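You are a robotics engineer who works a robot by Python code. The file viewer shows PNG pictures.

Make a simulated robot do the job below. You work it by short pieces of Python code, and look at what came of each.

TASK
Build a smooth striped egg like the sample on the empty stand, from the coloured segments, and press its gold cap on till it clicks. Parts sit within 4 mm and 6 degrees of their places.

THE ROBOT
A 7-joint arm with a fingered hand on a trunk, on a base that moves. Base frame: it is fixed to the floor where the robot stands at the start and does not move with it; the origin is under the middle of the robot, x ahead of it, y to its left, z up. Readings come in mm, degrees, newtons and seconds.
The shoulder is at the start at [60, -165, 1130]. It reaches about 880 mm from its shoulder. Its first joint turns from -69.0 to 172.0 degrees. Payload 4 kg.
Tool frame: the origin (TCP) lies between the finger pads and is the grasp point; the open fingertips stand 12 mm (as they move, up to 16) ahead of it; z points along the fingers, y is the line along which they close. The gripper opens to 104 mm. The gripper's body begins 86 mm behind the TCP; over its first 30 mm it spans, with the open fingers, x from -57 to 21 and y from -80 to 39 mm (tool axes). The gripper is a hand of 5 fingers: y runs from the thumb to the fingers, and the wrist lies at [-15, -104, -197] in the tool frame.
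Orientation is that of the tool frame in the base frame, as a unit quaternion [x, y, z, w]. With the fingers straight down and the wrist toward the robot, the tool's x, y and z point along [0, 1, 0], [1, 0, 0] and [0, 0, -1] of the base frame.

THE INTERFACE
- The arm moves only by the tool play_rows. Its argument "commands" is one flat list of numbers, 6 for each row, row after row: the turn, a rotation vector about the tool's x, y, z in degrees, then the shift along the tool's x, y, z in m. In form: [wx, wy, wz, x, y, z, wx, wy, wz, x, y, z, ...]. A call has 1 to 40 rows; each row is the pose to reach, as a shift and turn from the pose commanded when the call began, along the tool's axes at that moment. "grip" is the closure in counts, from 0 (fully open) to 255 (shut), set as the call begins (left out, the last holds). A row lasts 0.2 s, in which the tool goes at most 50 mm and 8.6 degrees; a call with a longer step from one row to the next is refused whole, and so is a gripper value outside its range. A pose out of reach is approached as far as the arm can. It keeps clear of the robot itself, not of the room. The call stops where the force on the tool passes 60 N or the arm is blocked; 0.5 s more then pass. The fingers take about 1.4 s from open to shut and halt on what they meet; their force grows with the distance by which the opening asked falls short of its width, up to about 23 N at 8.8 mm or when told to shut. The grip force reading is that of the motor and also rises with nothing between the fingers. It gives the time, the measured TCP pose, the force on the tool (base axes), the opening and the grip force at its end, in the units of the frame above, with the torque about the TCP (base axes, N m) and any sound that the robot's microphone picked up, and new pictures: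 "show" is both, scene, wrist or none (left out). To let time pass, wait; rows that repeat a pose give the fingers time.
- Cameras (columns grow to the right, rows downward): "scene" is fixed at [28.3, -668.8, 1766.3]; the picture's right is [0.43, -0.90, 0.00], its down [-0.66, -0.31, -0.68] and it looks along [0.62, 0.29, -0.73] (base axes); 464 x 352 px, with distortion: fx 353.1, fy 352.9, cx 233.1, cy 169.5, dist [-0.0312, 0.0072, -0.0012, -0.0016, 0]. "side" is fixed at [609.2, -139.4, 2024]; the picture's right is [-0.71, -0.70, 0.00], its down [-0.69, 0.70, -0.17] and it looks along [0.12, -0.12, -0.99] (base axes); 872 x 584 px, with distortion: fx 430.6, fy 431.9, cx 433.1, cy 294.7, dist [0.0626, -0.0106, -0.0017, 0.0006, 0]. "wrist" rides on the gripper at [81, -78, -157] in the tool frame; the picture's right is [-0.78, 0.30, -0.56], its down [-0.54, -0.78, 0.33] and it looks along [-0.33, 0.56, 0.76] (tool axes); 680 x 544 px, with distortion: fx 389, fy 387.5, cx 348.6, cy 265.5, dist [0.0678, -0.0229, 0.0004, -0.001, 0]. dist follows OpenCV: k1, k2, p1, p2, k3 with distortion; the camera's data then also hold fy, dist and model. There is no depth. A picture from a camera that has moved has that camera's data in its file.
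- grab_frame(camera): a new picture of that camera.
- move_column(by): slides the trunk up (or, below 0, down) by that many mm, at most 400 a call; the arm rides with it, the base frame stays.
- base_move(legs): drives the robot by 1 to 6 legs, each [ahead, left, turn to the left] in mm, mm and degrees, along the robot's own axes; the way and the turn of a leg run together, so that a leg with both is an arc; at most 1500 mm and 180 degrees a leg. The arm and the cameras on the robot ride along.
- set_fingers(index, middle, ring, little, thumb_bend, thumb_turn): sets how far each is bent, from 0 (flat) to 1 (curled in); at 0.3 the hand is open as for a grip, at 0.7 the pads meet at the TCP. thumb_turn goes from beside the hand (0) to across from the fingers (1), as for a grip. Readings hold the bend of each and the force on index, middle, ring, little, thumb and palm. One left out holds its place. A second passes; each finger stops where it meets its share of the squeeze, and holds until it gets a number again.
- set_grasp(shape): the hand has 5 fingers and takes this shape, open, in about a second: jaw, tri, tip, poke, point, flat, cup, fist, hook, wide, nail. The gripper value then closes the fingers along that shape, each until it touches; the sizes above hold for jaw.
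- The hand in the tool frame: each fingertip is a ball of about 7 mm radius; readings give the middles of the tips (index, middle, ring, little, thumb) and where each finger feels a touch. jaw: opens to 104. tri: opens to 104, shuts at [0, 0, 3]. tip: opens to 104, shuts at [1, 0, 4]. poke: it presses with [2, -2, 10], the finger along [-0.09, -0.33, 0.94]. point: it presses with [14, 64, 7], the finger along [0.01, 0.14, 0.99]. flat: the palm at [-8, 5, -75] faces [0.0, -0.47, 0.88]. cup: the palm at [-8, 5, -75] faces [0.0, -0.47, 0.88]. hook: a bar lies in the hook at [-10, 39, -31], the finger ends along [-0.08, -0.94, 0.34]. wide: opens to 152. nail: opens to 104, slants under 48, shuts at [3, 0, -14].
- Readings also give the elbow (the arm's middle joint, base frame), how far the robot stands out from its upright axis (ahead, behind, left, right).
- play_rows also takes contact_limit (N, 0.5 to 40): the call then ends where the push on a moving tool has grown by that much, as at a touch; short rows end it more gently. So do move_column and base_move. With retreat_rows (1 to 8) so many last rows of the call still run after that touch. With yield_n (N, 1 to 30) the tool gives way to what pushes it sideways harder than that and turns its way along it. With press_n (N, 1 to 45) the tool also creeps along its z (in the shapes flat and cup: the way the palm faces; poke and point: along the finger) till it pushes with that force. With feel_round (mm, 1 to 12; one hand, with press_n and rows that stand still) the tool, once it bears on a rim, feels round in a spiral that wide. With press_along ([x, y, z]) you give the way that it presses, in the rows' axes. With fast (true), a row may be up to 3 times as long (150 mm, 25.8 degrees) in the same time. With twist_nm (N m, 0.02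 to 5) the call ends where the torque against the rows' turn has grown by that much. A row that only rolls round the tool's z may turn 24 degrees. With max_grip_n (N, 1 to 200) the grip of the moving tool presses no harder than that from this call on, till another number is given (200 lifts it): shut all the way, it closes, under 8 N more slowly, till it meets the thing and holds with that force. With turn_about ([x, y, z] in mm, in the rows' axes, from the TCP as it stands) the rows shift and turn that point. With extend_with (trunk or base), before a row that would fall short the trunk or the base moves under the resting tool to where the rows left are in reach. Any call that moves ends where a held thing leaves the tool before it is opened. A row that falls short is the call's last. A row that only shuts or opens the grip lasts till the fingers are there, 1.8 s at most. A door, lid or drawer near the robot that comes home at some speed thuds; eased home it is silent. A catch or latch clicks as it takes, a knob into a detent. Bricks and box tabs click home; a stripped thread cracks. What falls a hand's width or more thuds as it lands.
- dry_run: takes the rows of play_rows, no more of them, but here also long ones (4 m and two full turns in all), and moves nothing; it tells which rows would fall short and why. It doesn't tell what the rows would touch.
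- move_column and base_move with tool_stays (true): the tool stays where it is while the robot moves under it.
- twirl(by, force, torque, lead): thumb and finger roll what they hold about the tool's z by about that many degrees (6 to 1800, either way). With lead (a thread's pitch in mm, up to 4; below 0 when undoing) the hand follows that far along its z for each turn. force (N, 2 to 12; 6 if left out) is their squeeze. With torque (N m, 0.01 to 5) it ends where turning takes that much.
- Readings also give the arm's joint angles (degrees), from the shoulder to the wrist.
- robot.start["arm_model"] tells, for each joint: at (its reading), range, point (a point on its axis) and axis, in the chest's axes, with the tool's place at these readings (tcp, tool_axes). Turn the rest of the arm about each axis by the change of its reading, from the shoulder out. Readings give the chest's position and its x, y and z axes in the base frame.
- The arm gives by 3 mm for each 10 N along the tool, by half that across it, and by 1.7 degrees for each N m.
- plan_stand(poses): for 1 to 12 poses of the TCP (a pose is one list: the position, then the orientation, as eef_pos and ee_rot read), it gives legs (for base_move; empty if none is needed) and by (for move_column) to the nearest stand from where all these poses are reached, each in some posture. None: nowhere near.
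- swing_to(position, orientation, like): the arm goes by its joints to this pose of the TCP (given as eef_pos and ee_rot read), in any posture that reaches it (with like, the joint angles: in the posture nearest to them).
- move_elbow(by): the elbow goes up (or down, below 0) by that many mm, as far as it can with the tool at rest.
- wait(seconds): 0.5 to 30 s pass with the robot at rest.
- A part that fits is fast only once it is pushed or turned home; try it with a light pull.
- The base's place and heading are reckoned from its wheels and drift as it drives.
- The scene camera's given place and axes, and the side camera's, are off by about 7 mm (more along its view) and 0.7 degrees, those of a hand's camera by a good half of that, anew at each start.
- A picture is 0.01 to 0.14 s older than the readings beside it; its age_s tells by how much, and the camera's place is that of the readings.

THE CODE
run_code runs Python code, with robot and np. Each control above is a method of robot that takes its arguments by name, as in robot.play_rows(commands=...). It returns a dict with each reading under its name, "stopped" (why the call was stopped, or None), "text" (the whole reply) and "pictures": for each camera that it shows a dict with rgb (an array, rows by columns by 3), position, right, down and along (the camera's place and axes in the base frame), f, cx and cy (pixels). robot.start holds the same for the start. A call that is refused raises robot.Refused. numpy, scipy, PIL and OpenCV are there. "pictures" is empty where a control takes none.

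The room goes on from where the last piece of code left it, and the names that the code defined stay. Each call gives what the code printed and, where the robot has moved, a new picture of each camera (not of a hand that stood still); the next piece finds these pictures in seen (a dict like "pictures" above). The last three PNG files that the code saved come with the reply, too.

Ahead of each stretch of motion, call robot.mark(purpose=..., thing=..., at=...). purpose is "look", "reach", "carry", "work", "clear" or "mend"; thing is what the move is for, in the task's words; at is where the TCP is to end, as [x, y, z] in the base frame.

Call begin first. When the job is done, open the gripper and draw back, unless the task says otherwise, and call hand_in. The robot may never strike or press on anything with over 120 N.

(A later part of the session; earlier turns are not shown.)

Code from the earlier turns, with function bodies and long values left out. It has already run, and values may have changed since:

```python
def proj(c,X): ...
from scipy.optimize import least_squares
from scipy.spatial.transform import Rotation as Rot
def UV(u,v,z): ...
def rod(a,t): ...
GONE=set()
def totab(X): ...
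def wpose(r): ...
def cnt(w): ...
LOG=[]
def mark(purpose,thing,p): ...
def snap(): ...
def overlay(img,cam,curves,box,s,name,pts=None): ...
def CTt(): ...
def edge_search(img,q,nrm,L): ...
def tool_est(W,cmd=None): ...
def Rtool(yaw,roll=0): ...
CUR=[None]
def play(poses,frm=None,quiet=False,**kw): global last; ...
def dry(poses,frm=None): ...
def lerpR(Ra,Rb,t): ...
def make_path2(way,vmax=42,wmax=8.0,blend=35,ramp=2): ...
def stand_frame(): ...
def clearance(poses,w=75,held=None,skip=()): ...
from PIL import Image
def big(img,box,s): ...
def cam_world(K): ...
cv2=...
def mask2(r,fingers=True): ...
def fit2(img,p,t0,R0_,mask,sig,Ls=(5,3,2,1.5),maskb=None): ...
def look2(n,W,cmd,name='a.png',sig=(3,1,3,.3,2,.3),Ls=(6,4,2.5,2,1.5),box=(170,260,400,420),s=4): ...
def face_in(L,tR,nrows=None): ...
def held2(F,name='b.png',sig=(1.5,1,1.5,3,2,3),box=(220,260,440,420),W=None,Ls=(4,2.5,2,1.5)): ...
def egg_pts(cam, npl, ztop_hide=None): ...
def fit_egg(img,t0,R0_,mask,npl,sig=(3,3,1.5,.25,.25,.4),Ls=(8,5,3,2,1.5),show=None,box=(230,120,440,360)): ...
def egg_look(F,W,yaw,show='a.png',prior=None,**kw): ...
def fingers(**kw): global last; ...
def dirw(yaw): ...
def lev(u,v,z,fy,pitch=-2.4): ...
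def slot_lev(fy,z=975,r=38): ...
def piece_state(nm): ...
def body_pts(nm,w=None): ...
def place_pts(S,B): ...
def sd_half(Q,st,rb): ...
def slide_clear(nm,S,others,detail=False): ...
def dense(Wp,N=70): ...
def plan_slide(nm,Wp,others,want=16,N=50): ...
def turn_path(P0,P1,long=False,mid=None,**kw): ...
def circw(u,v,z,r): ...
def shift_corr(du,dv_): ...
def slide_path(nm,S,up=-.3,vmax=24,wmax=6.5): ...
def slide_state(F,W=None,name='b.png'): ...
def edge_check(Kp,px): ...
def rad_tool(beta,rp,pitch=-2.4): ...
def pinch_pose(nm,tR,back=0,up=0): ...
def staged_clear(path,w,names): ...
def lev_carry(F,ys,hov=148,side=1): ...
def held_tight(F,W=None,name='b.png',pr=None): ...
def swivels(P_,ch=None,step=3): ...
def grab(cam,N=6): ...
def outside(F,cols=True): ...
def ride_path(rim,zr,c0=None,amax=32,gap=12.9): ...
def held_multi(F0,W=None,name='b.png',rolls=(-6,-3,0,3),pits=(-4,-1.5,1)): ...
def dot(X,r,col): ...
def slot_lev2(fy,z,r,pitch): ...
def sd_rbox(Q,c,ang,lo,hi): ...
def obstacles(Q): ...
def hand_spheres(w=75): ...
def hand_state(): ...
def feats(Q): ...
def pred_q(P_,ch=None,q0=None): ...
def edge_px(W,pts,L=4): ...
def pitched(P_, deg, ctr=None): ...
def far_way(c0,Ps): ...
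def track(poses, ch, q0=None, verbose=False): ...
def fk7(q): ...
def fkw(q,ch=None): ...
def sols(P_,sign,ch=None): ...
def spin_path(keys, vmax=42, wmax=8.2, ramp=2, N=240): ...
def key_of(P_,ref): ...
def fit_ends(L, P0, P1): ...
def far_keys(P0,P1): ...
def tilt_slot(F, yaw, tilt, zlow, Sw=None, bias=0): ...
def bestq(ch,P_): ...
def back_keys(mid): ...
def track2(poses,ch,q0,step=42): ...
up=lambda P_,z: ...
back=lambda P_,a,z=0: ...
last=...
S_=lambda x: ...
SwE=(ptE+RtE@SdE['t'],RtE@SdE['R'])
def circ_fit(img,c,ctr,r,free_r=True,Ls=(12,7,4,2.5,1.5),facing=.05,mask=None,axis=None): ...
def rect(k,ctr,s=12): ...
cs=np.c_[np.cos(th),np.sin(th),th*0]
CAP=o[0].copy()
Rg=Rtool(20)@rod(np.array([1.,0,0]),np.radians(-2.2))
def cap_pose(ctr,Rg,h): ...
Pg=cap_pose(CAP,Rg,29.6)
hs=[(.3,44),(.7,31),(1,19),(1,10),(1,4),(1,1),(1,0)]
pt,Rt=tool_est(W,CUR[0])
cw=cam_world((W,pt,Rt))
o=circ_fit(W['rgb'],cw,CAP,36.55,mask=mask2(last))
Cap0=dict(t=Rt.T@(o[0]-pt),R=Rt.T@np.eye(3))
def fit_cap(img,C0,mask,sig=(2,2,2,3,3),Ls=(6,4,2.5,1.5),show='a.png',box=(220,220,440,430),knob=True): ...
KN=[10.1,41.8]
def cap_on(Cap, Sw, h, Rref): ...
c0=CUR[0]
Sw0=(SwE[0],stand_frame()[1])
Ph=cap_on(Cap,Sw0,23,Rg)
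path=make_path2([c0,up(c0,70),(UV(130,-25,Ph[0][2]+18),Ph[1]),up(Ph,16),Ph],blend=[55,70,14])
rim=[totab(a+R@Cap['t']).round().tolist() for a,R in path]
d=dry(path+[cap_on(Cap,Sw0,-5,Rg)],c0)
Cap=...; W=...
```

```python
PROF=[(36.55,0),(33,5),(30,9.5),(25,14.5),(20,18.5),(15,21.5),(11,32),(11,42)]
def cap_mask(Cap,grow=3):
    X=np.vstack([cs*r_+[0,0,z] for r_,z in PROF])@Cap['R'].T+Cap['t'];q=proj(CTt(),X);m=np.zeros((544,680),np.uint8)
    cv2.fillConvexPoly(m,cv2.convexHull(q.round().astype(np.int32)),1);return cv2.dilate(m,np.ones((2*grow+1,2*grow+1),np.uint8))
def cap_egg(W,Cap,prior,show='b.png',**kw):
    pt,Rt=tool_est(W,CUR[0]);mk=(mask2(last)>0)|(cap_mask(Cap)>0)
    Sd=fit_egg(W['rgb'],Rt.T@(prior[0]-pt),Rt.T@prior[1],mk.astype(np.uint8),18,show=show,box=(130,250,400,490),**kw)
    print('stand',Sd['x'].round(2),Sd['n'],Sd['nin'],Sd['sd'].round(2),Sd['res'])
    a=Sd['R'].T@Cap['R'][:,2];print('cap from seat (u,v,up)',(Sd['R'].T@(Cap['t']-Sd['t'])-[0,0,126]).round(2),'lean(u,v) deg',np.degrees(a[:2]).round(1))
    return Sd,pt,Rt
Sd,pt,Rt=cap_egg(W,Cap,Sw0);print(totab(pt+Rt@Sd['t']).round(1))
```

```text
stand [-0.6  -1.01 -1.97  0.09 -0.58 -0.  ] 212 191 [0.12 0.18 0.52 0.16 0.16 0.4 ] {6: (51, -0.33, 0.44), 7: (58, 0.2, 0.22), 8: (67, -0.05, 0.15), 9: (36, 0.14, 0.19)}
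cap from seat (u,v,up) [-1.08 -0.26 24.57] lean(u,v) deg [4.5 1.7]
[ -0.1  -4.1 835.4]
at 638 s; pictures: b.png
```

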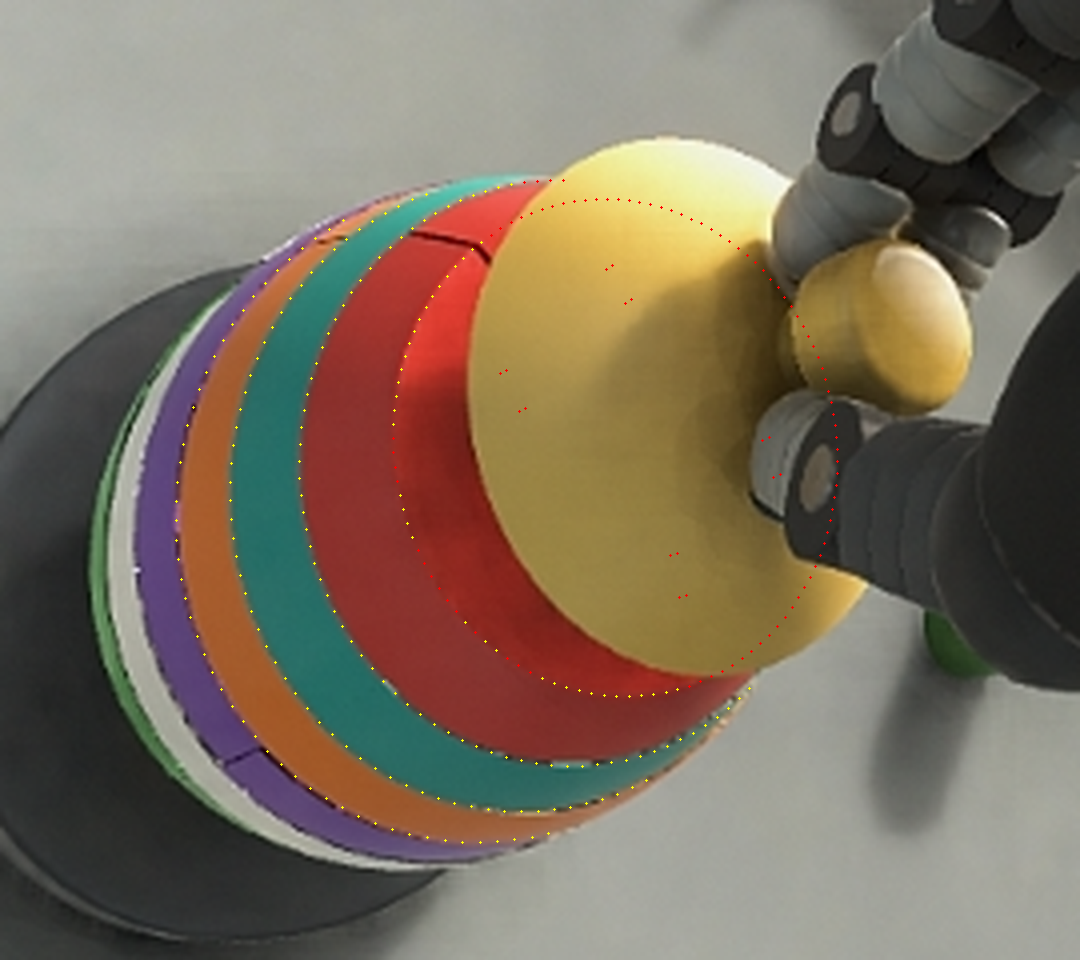

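```python
def unbias(Cap,k=.7):
    R=Cap['R']@Rot.from_rotvec(np.radians([-.66*k,.06*k,0])).as_matrix();return dict(t=Cap['t']+Cap['R']@[0,0,30]-R@[0,0,30]-Cap['R']@(np.array([.32,-.22,-.94])*k),R=R)
Cu=unbias(Cap);top=pt+Rt@(Sd['t']+Sd['R']@[0,0,126]);upv=(Rt@Sd['R'][:,2]+[0,0,1.]*np.array(2));upv/=np.linalg.norm(upv)
Sw=(top-upv*126,np.c_[Sw0[1][:,:2],upv]);print(totab(top).round(1),upv.round(4))
hs=[21,17,14,11.5,9,6.5,4,2,0,-2]
path=[cap_on(Cu,Sw,h,Rt) for h in hs];path[0]=((path[0][0]*.6+(pt+[0,0,-3])*.4),lerpR(Rt,path[0][1],.6))
d=dry(path,(pt,Rt));print(d)
if 'every' in d:
    r=play(path,frm=(pt,Rt),contact_limit=4);print(r['text'][:600])
    W=snap();Cap=fit_cap(W['rgb'],Cap,mask2(last,False),Ls=(4,2.5,1.5));Sd,pt,Rt=cap_egg(W,unbias(Cap),Sw)
```

```text
[ -1.4  -4.3 961.4] [-0.002   0.0028  1.    ]
every row is in reach
t 640.2 stop stopped in row 10: the force on the tool changed by as much as was asked; the commanded pose now lies on the row's line, as far along as the tool got tcp [ -3.5  -0.9 996.1] yaw 20.5 err [0.4 0.7 3.3] F [-0.6, -0.5, -0.2] w 10.1 ff [5.6, 13.4, 0.0, 0.0, 16.2, 0.0] q [ 54  54 -75 106  31 -56  52] {'touch': [[6.2, 6.4, 0.8], [-4.3, 7.5, 7.4], None, None, [-0.4, -16.1, 2.9]], 'stopped in row 10': "the force on the tool changed by as much as was asked; the commanded pose now lies on the row's line, as far along as the tool got"}
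time: 640.2
eef_pos: [636.3, -392.6, 996.1]
ee_rot: [0.364, 0.93, 0.017, 0.054]
force: [-0.6, -0.5, -0.2]
torque: [0.01, -0.04, -0.03]
width: 10.1
finger_force: 14.1
shape: tri
bend: [0.69, 0.68, 1.0, 1.0, 0.62, 1.0]
finger forces: [5.6, 13.4, 0.0, 0.0, 16.2, 0.0]
fingertips: [[9.9, 8.0, 4.2], [-8.3, 10.6, 3.6], [-25.0, -4.6, -66.5], [-36.8, -5.0, -70.8], [-0.9, -17.8, 2.9]]
touch: [[6.2, 6.4, 0.8], [-4.3, 7.5, 7.4], -, -, [-0.4, -16.1, 2.9]]
joint angles: [53.8, 54.5, -75.2, 106.4, 30.6, -55.5, 52.0]
elbow: [515.9, -788.9, 1246.7]
joints allow a turn about the tool's z of: [130.0, -200.0]
tru
cap x [-0.31  0.29  0.11 -0.68 -0.57] sd [0.15 0.07 0.17 0.13 0.27] {0: (91, 0.05, 0.18), 1: (29, -0.11, 0.16)}
stand [ 0.26  0.04 -0.42  0.01 -0.51  0.  ] 174 162 [0.14 0.18 0.42 0.18 0.19 0.4 ] {6: (50, -0.28, 0.33), 7: (57, 0.27, 0.27), 8: (67, -0.0, 0.12)}
cap from seat (u,v,up) [-0.28  0.01  2.47] lean(u,v) deg [-0.7 -0.2]
at 640 s; pictures: scene, wrist, side, a.png, b.png
```

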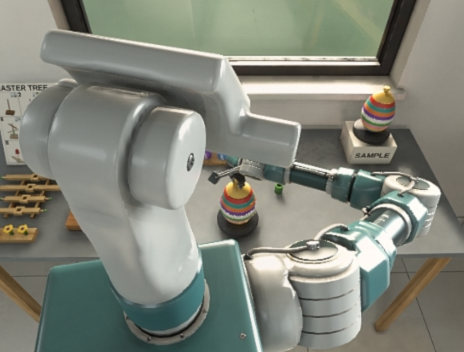

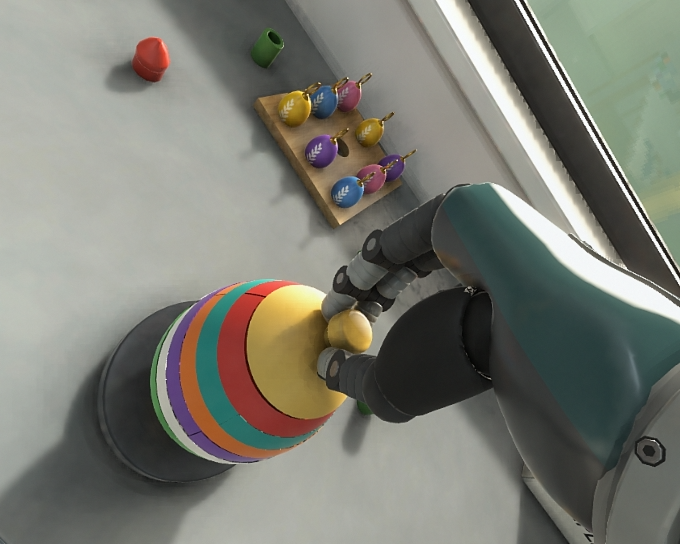

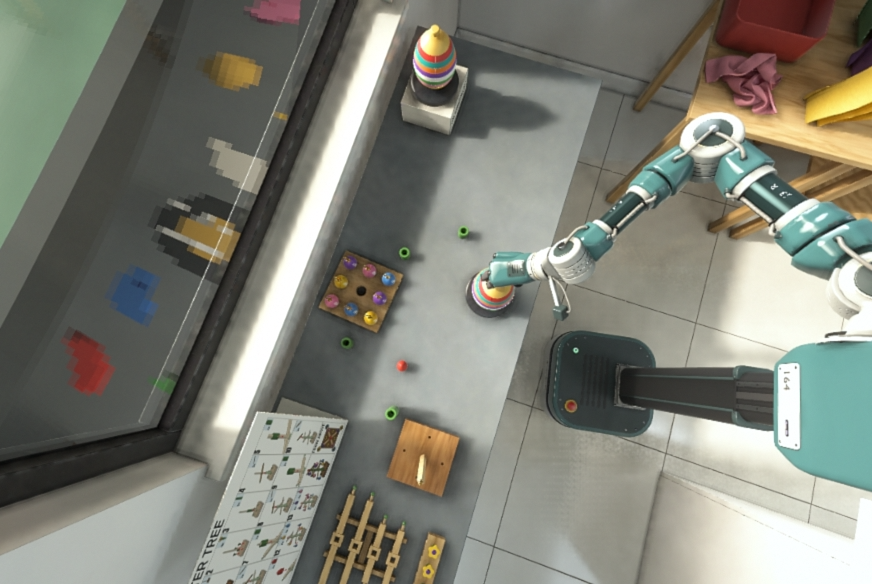

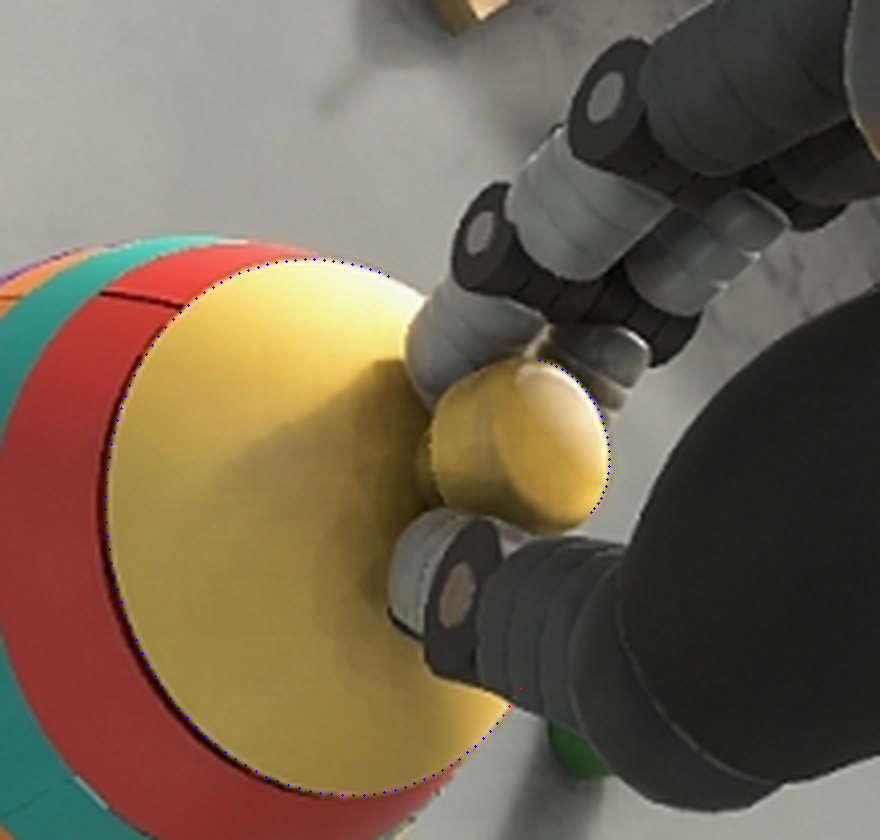

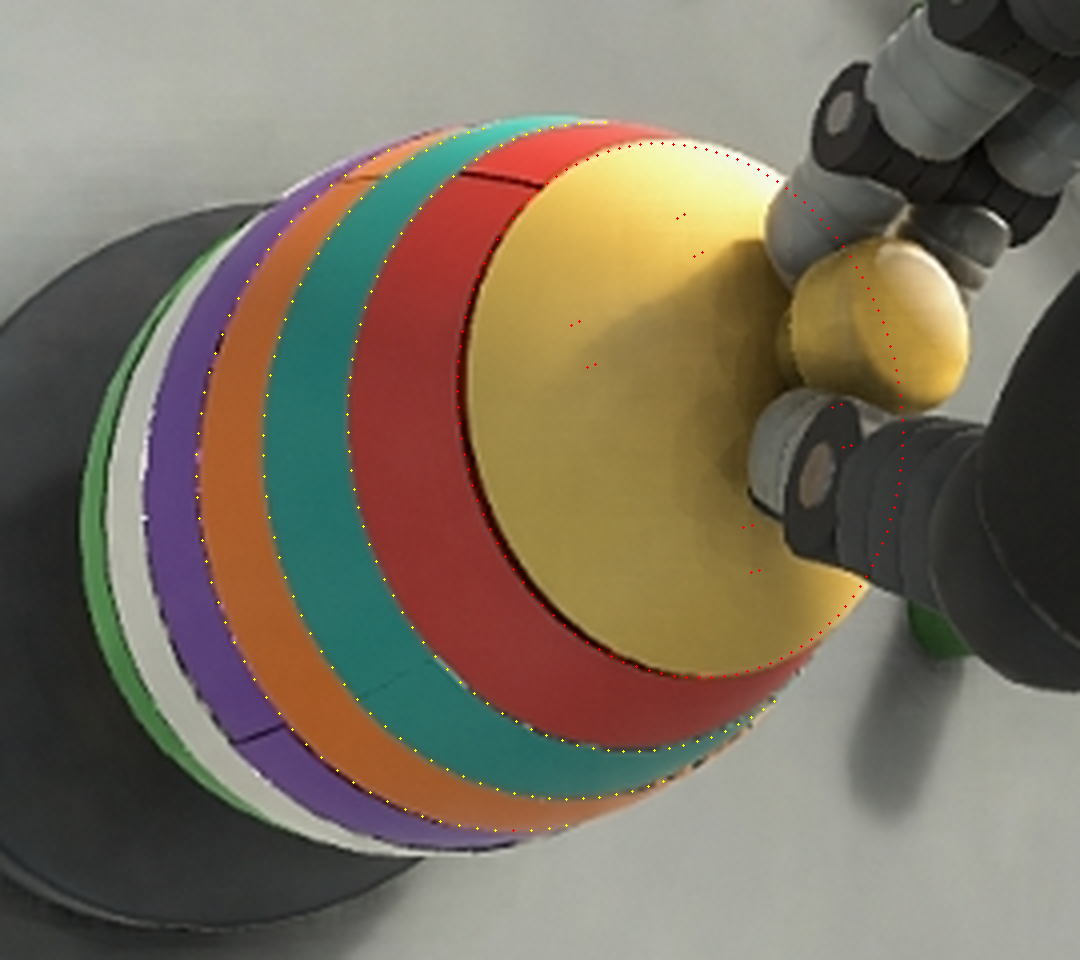

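```python
c0=wpose(last);dn=c0[1].T@np.array([0,0,-1.])
mark('work','gold cap',c0[0]-[0,0,3])
r=robot.play_rows(commands=[0.]*6*8,press_n=22,press_along=[float(a) for a in dn]);last=r;LOG.append(r);CUR[0]=None
print(r['text'])
W=snap();Cap=fit_cap(W['rgb'],Cap,mask2(last,False),Ls=(6,4,2.5,1.5));Sd,pt,Rt=cap_egg(W,unbias(Cap),Sw)
```

```text
time: 642.0
eef_pos: [636.3, -393.9, 994.9]
ee_rot: [0.365, 0.929, 0.019, 0.055]
force: [0.5, -4.2, 21.0]
mean force: [0.57, -3.57, 17.75]
torque: [-0.19, 0.16, -0.02]
width: 11.0
finger_force: 14.5
shape: tri
bend: [0.7, 0.68, 1.0, 1.0, 0.62, 1.0]
finger forces: [4.3, 19.1, 0.0, 0.1, 27.7, 0.0]
fingertips: [[9.0, 7.8, 3.3], [-8.5, 8.9, 4.4], [-25.0, -4.6, -66.5], [-36.8, -5.0, -70.8], [-1.4, -19.3, 2.9]]
touch: [[5.2, 5.3, -0.6], [-4.8, 6.4, 7.8], -, -, [1.1, -19.4, 6.9]]
joint angles: [53.4, 54.1, -75.0, 105.6, 30.3, -55.0, 51.8]
elbow: [517.0, -789.9, 1244.5]
joints allow a turn about the tool's z of: [140.0, -200.0]
trunk travel left (down, up): [-862.0, 48.0]
robot x, y, heading: [73.2, -580.4, 36.3]
stands out: [615.0, 240.0, 240.0, 507.0]
chest position: [74.7, -585.7, 1366.5]
chest axes: [[0.8064, 0.5913, 0.0006], [-0.5913, 0.8064, 0.0029], [0.0012, -0.0027, 1.0]]
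heard: snap
cap x [-0.16 -0.46  0.52  0.41 -0.05] sd [0.15 0.07 0.18 0.13 0.29] {0: (90, 0.04, 0.21), 1: (29, -0.14, 0.16)}
stand [-0.44 -0.14 -0.13 -0.03 -0.5   0.  ] 174 158 [0.14 0.19 0.44 0.18 0.19 0.4 ] {6: (50, -0.27, 0.33), 7: (57, 0.28, 0.28), 8: (67, -0.02, 0.17)}
cap from seat (u,v,up) [ 0.13 -0.09  1.  ] lean(u,v) deg [-0.3 -0.7]
at 642 s; pictures: scene, wrist, side, a.png, b.png
```

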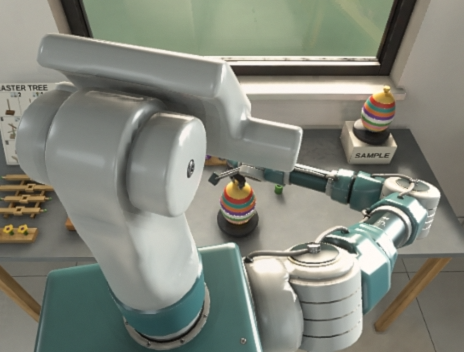

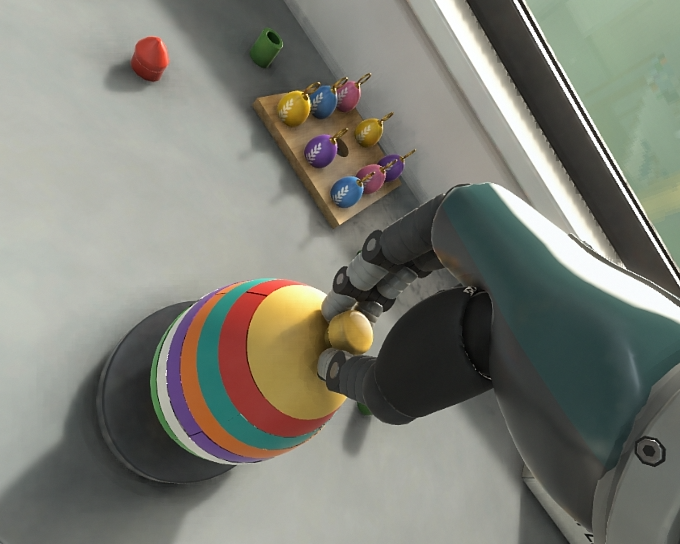

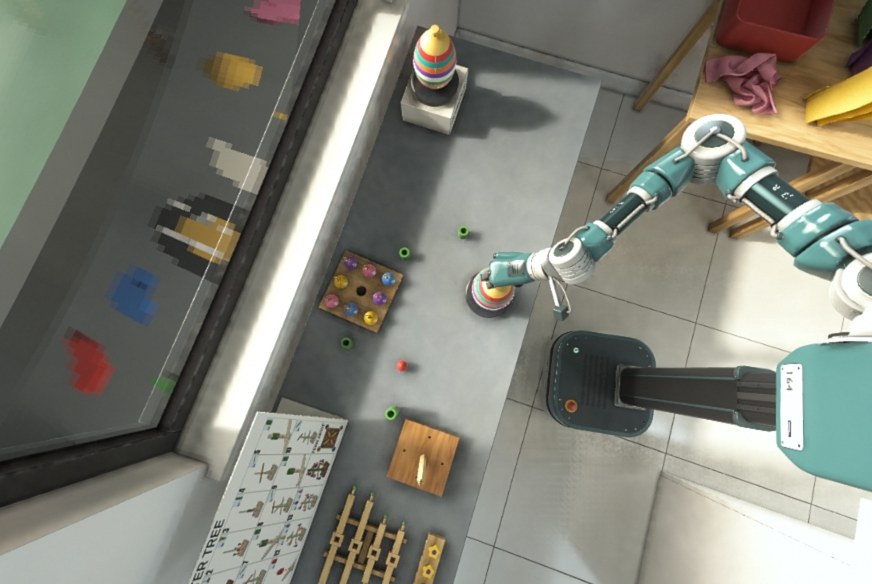

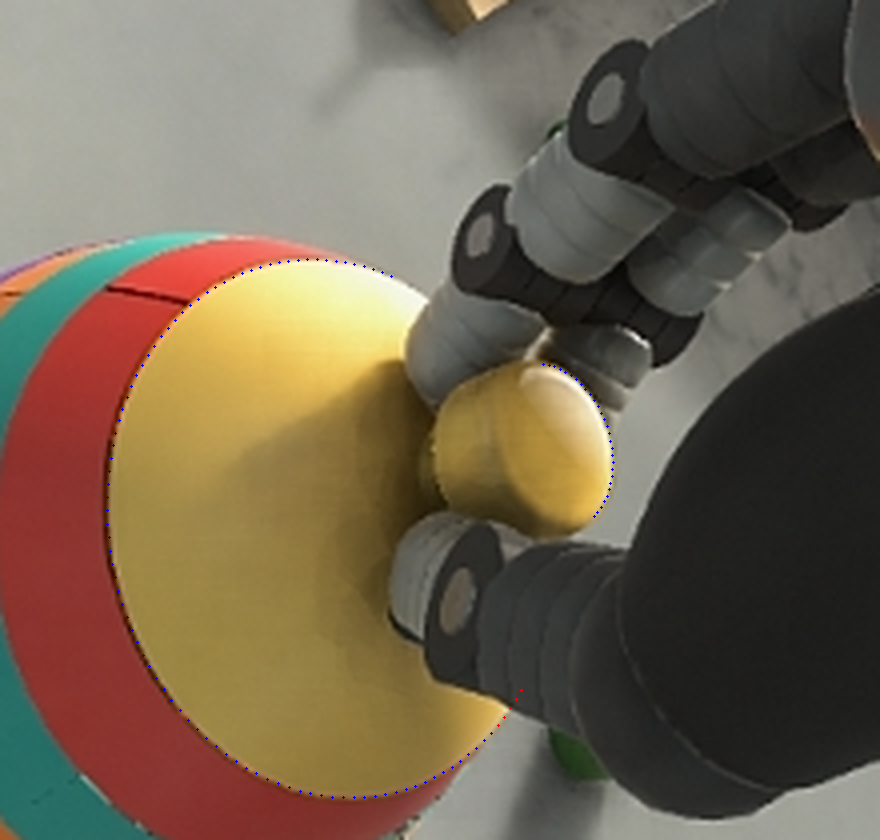

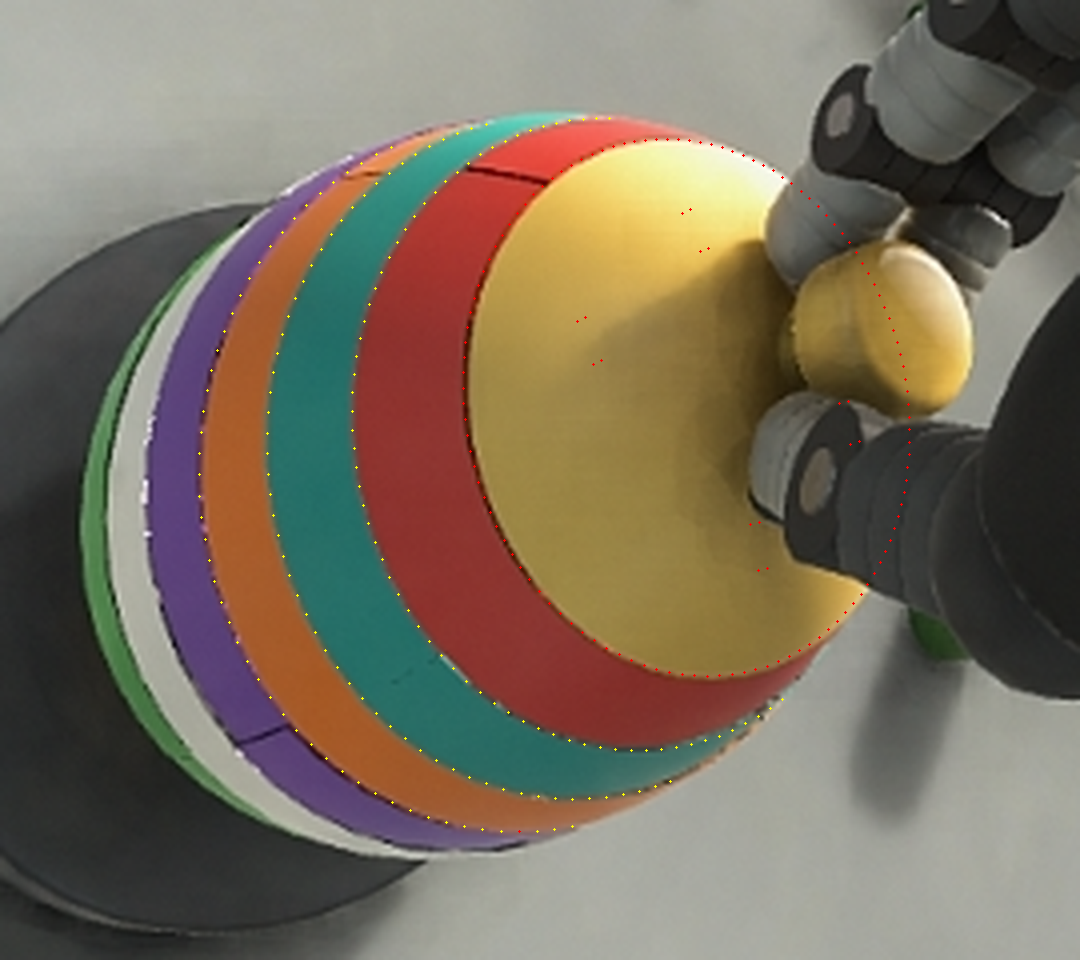

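```python
c0=wpose(last);upt=c0[1].T@np.array([0,0,1.])
mark('work','gold cap',c0[0]+[0,0,2])
cmd=[]
for h in (2,4.2,6,7.3,8.2,8.2,8.2): cmd+=[0,0,0]+[float(a) for a in upt*h/1000]
r=robot.play_rows(commands=cmd);last=r;LOG.append(r);CUR[0]=None
print({k:r[k] for k in ('time','stopped','eef_pos','force','mean force','torque','width','finger forces') if k in r},[l for l in r['text'].split('\n') if 'heard' in l])
W=snap();Cap=fit_cap(W['rgb'],Cap,mask2(last,False),Ls=(6,4,2.5,1.5),show=None);Sd,pt,Rt=cap_egg(W,unbias(Cap),Sw)
```

```text
{'time': 643.5, 'stopped': None, 'eef_pos': [636.4, -393.9, 995.0], 'force': [1.1, -2.1, 6.8], 'mean force': [0.5, -1.82, 6.27], 'torque': [-0.02, 0.0, -0.02], 'width': 10.6, 'finger forces': [4.8, 16.1, 0.1, 0.1, 18.4, 0.0]} []
cap x [ 0.04 -0.   -0.16  0.16  0.08] sd [0.14 0.06 0.16 0.12 0.26] {0: (92, 0.07, 0.19), 1: (29, -0.11, 0.12)}
stand [ 0.03 -0.48 -0.15 -0.1  -0.48 -0.  ] 172 156 [0.14 0.19 0.45 0.18 0.19 0.4 ] {6: (49, -0.3, 0.39), 7: (56, 0.29, 0.29), 8: (67, -0.03, 0.14)}
cap from seat (u,v,up) [ 0.07 -0.37  1.67] lean(u,v) deg [-0.2 -0.7]
at 644 s; pictures: scene, wrist, side, b.png
```

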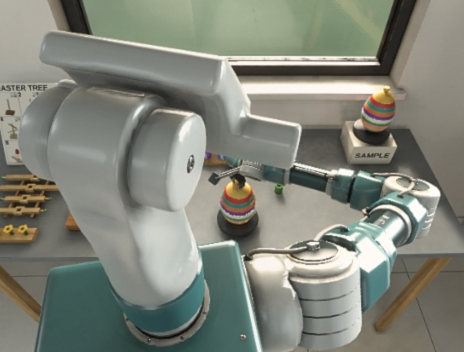

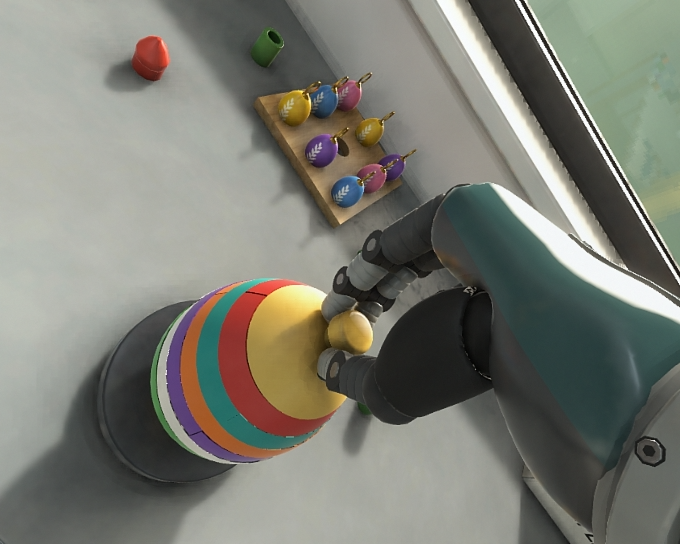

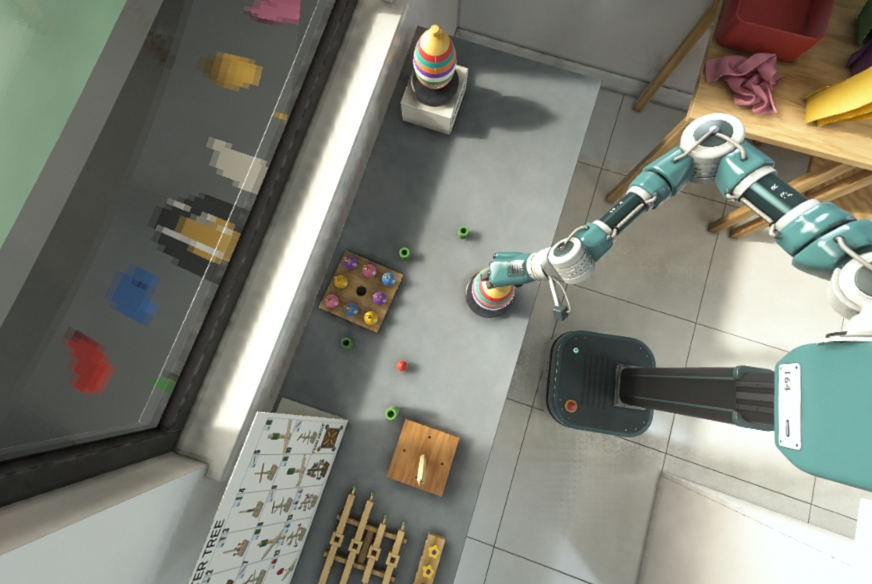

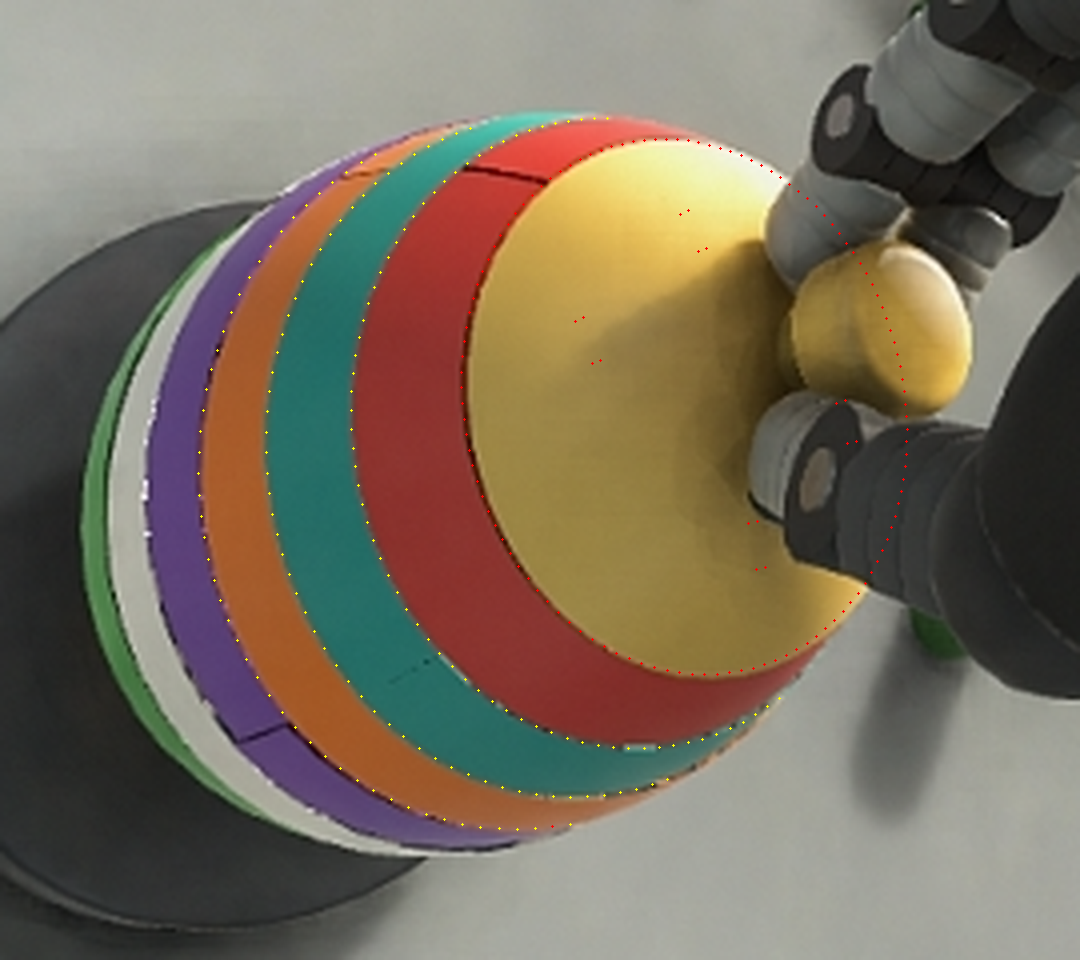

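```python
cmd=[]
for h in (2,4,5.3,6,6,6): cmd+=[0,0,0]+[float(a) for a in upt*h/1000]
r=robot.play_rows(commands=cmd);last=r;LOG.append(r);CUR[0]=None
print({k:r[k] for k in ('time','stopped','eef_pos','force','mean force','torque','width','finger forces') if k in r},[l for l in r['text'].split('\n') if 'heard' in l])
W=snap();Cap=fit_cap(W['rgb'],Cap,mask2(last,False),Ls=(6,4,2.5,1.5),show=None);Sd,pt,Rt=cap_egg(W,unbias(Cap),Sw)
```

```text
{'time': 644.8, 'stopped': None, 'eef_pos': [636.1, -394.1, 995.3], 'force': [2.6, -1.0, -5.1], 'mean force': [2.96, -0.46, -3.85], 'torque': [0.1, -0.1, 0.02], 'width': 10.4, 'finger forces': [5.9, 14.3, 0.0, 0.0, 13.8, 0.0]} []
cap x [ 0.14  0.23 -0.2   0.08 -0.1 ] sd [0.15 0.07 0.17 0.13 0.28] {0: (92, 0.06, 0.21), 1: (29, -0.14, 0.16)}
stand [ 0.39  0.02 -0.25  0.02 -0.49  0.  ] 174 159 [0.14 0.18 0.42 0.18 0.19 0.4 ] {6: (50, -0.29, 0.36), 7: (57, 0.26, 0.27), 8: (67, -0.0, 0.15)}
cap from seat (u,v,up) [ 0.08 -0.25  1.4 ] lean(u,v) deg [-0.3 -0.6]
at 645 s; pictures: scene, wrist, side, b.png
```

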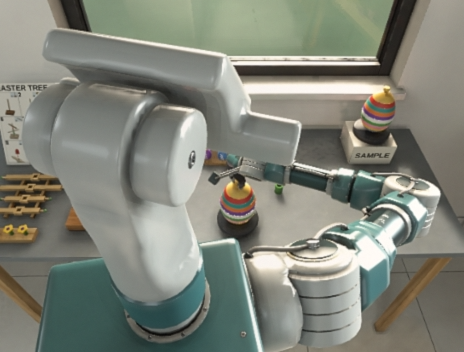

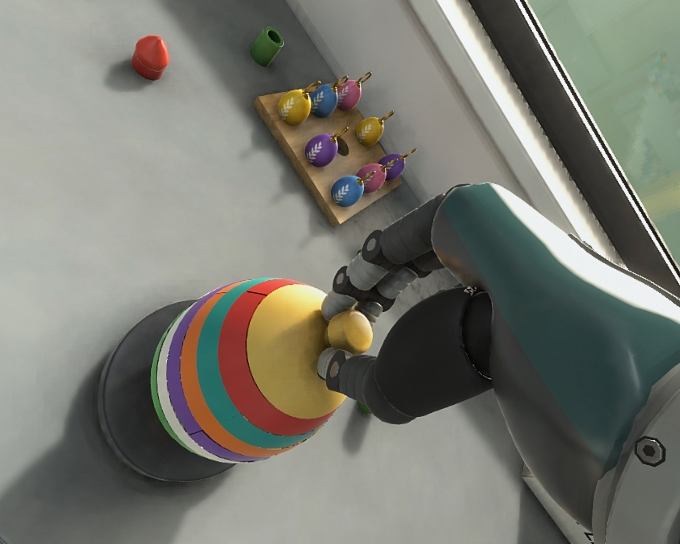

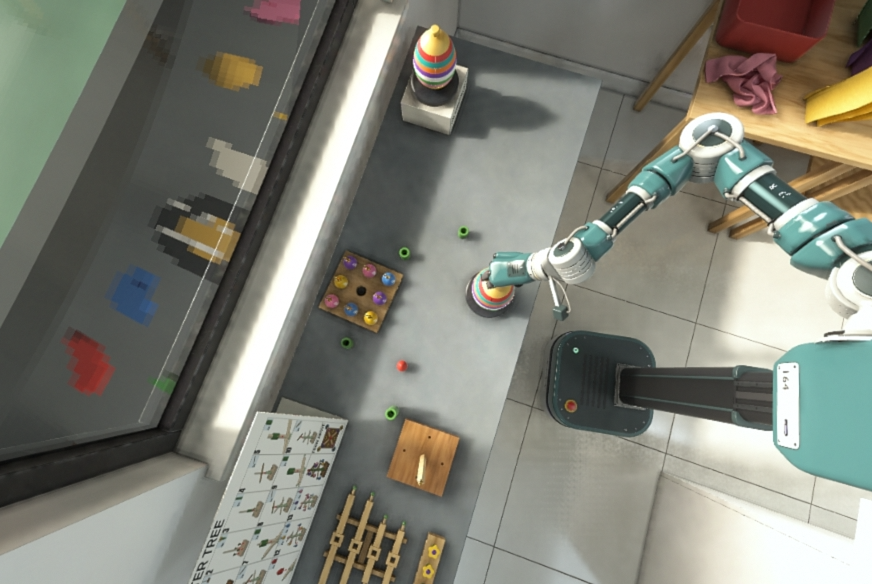

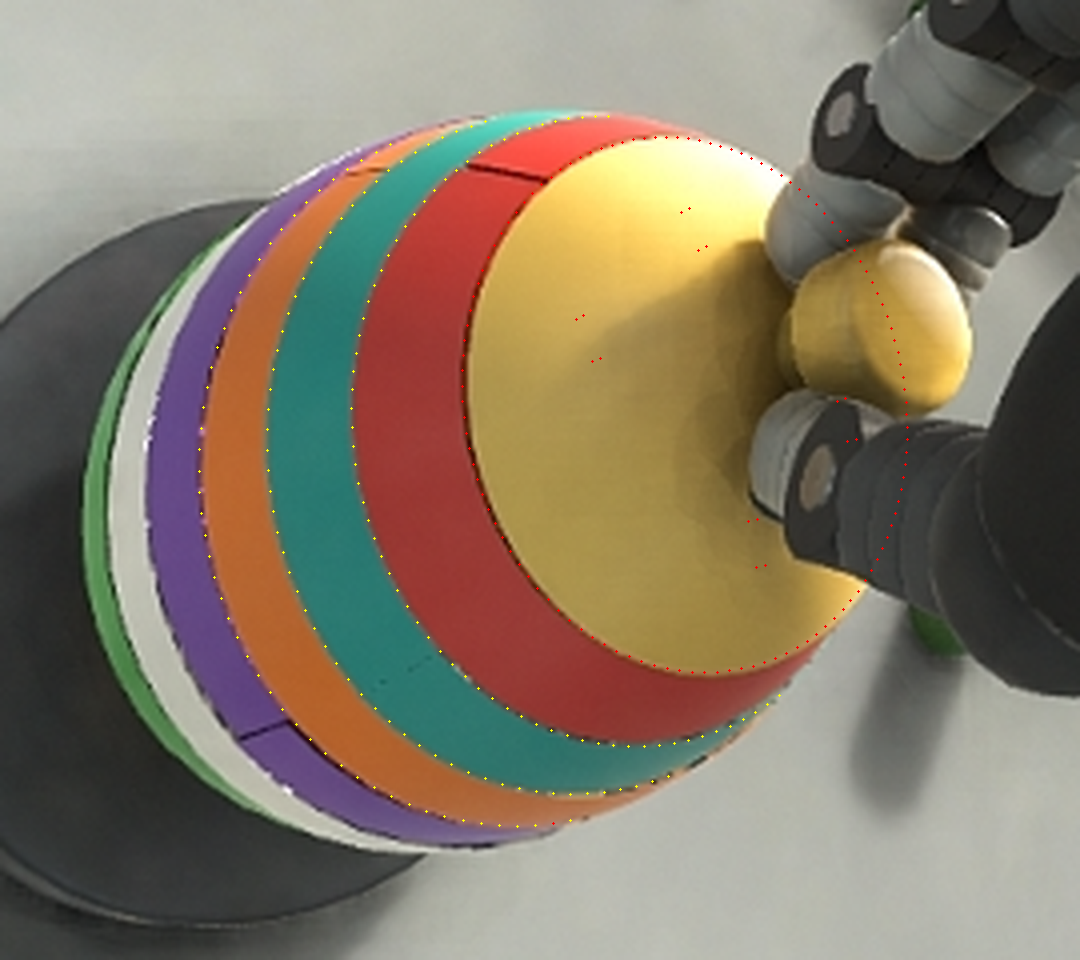

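```python
cm=wpose(last);c0=(cm[0]+[0,0,2.3],cm[1])
Pend=(UV(75,-135,1075),cm[1])
path=[cm,cm,cm]+make_path2([cm,up(cm,60),Pend],blend=[35])
d=dry(path,c0);print(d,len(path))
if 'every' in d:
    mark('clear','gold cap',Pend[0])
    r=play(path,frm=c0,grip=0);print([l for l in r['text'].split('\n') if 'heard' in l])
    W=snap();pt,Rt=tool_est(W,CUR[0]);cw=cam_world((W,pt,Rt));q=proj(cw,(Sw[0]+[0,0,90])[None])[0].astype(int);print(q)
    big(W['rgb'],(max(q[0]-140,0),max(q[1]-120,0),max(q[0]-140,0)+280,max(q[1]-120,0)+240),4).save('a.png')
    Ic=grab('scene',4).astype(np.uint8);Is=grab('side',4).astype(np.uint8)
    A=np.array(big(Ic,(205,165,275,245),9));B=np.array(big(Ic,(340,75,410,155),9));Image.fromarray(np.hstack([A,B])).save('b.png')
```

```text
every row is in reach 10
t 647.3 stop None tcp [  74.6 -134.7 1075.1] yaw 20.5 err [0.1 0.5 0.1] F [-0.5, 0.0, 0.1] w 96.7 ff [0.1, 0.1, 0.1, 0.0, 0.1, 0.0] q [ 49  82 -70 137  33 -57  58] {}
[]
[267 217]
at 648 s; pictures: scene, wrist, side, a.png, b.png
```

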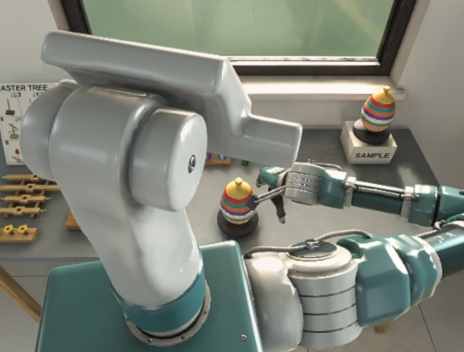

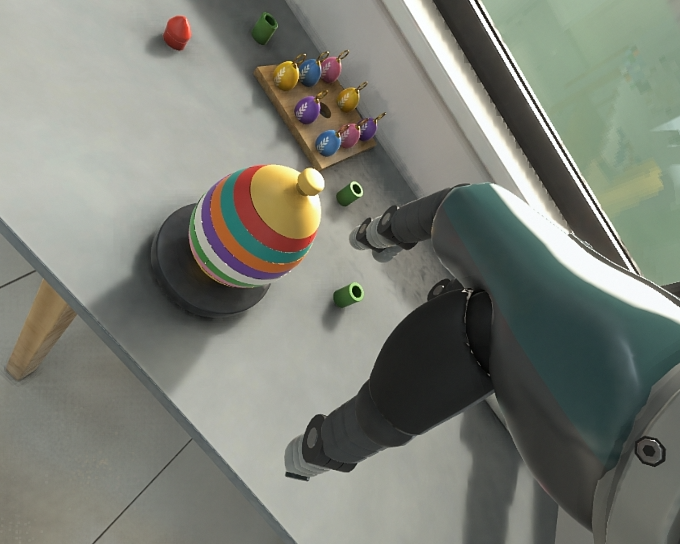

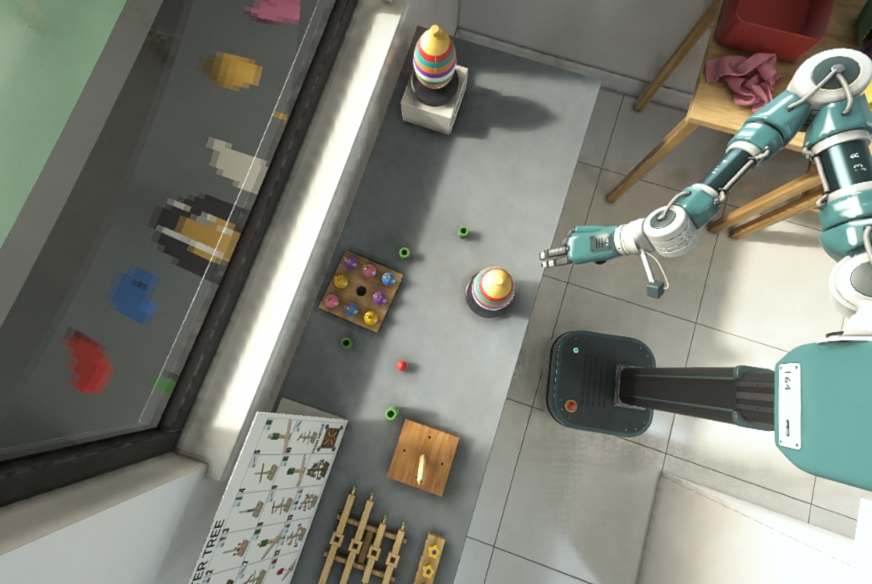

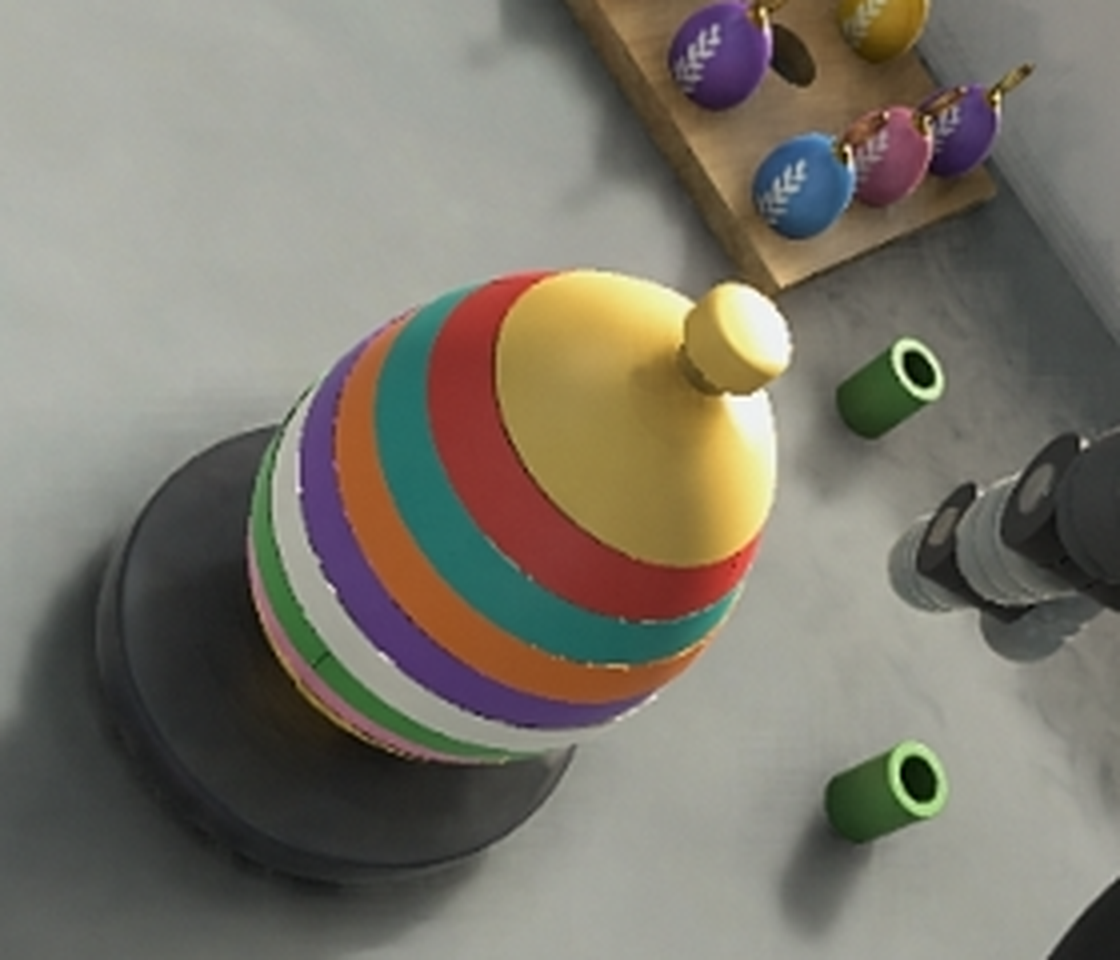

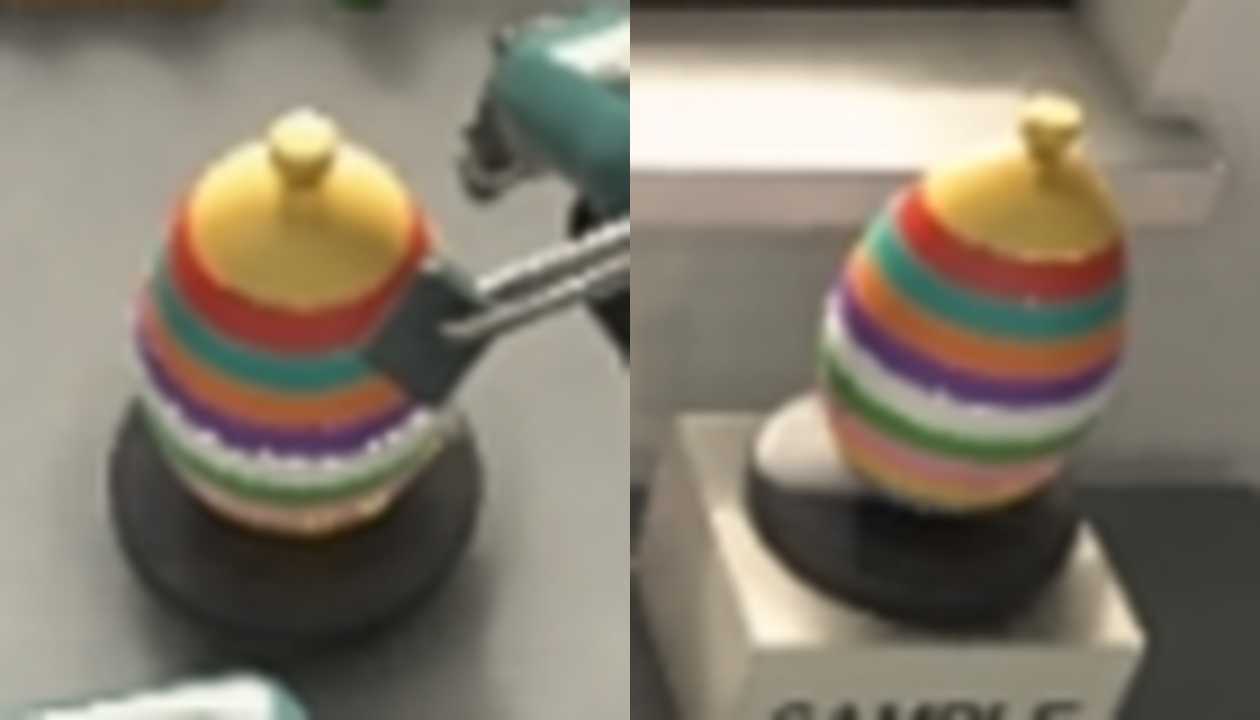

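```python
S0=robot.start['pictures']['side']['rgb'];box=(270,10,620,584)
Image.fromarray(np.hstack([np.array(big(S0,box,2)),np.array(big(Is,box,2))])).save('a.png')
prior=dict(t=Rt.T@(Sw[0]+[0,0,126]-pt),R=Rt.T)
Sd=fit_egg(W['rgb'],Rt.T@(Sw[0]-pt),Rt.T@Sw[1],((mask2(last)>0)|(cap_mask(prior,5)>0)).astype(np.uint8),18,show=None)
Cf=fit_cap(W['rgb'],dict(t=Sd['t']+Sd['R']@[0,0,126],R=Sd['R']),mask2(last),Ls=(3,2,1.5),show=None)
print('cap from seat',(Sd['R'].T@(Cf['t']-Sd['t'])-[0,0,126]).round(1),'lean',np.degrees((Sd['R'].T@Cf['R'][:,2])[:2]).round(1),'stand',totab(pt+Rt@Sd['t']).round(1),Sd['res'])
```

```text
cap x [0.51 0.24 0.45 0.27 0.32] sd [0.1  0.33 0.34 0.47 0.21] {0: (90, 0.06, 0.18), 1: (30, -0.13, 0.15)}
cap from seat [-0.1  0.3  0.5] lean [ 0.1 -0.3] stand [ -0.3  -3.7 834.7] {6: (54, 0.11, 0.46), 7: (60, 0.05, 0.13), 8: (63, -0.09, 0.1)}
at 648 s; pictures: a.png
```

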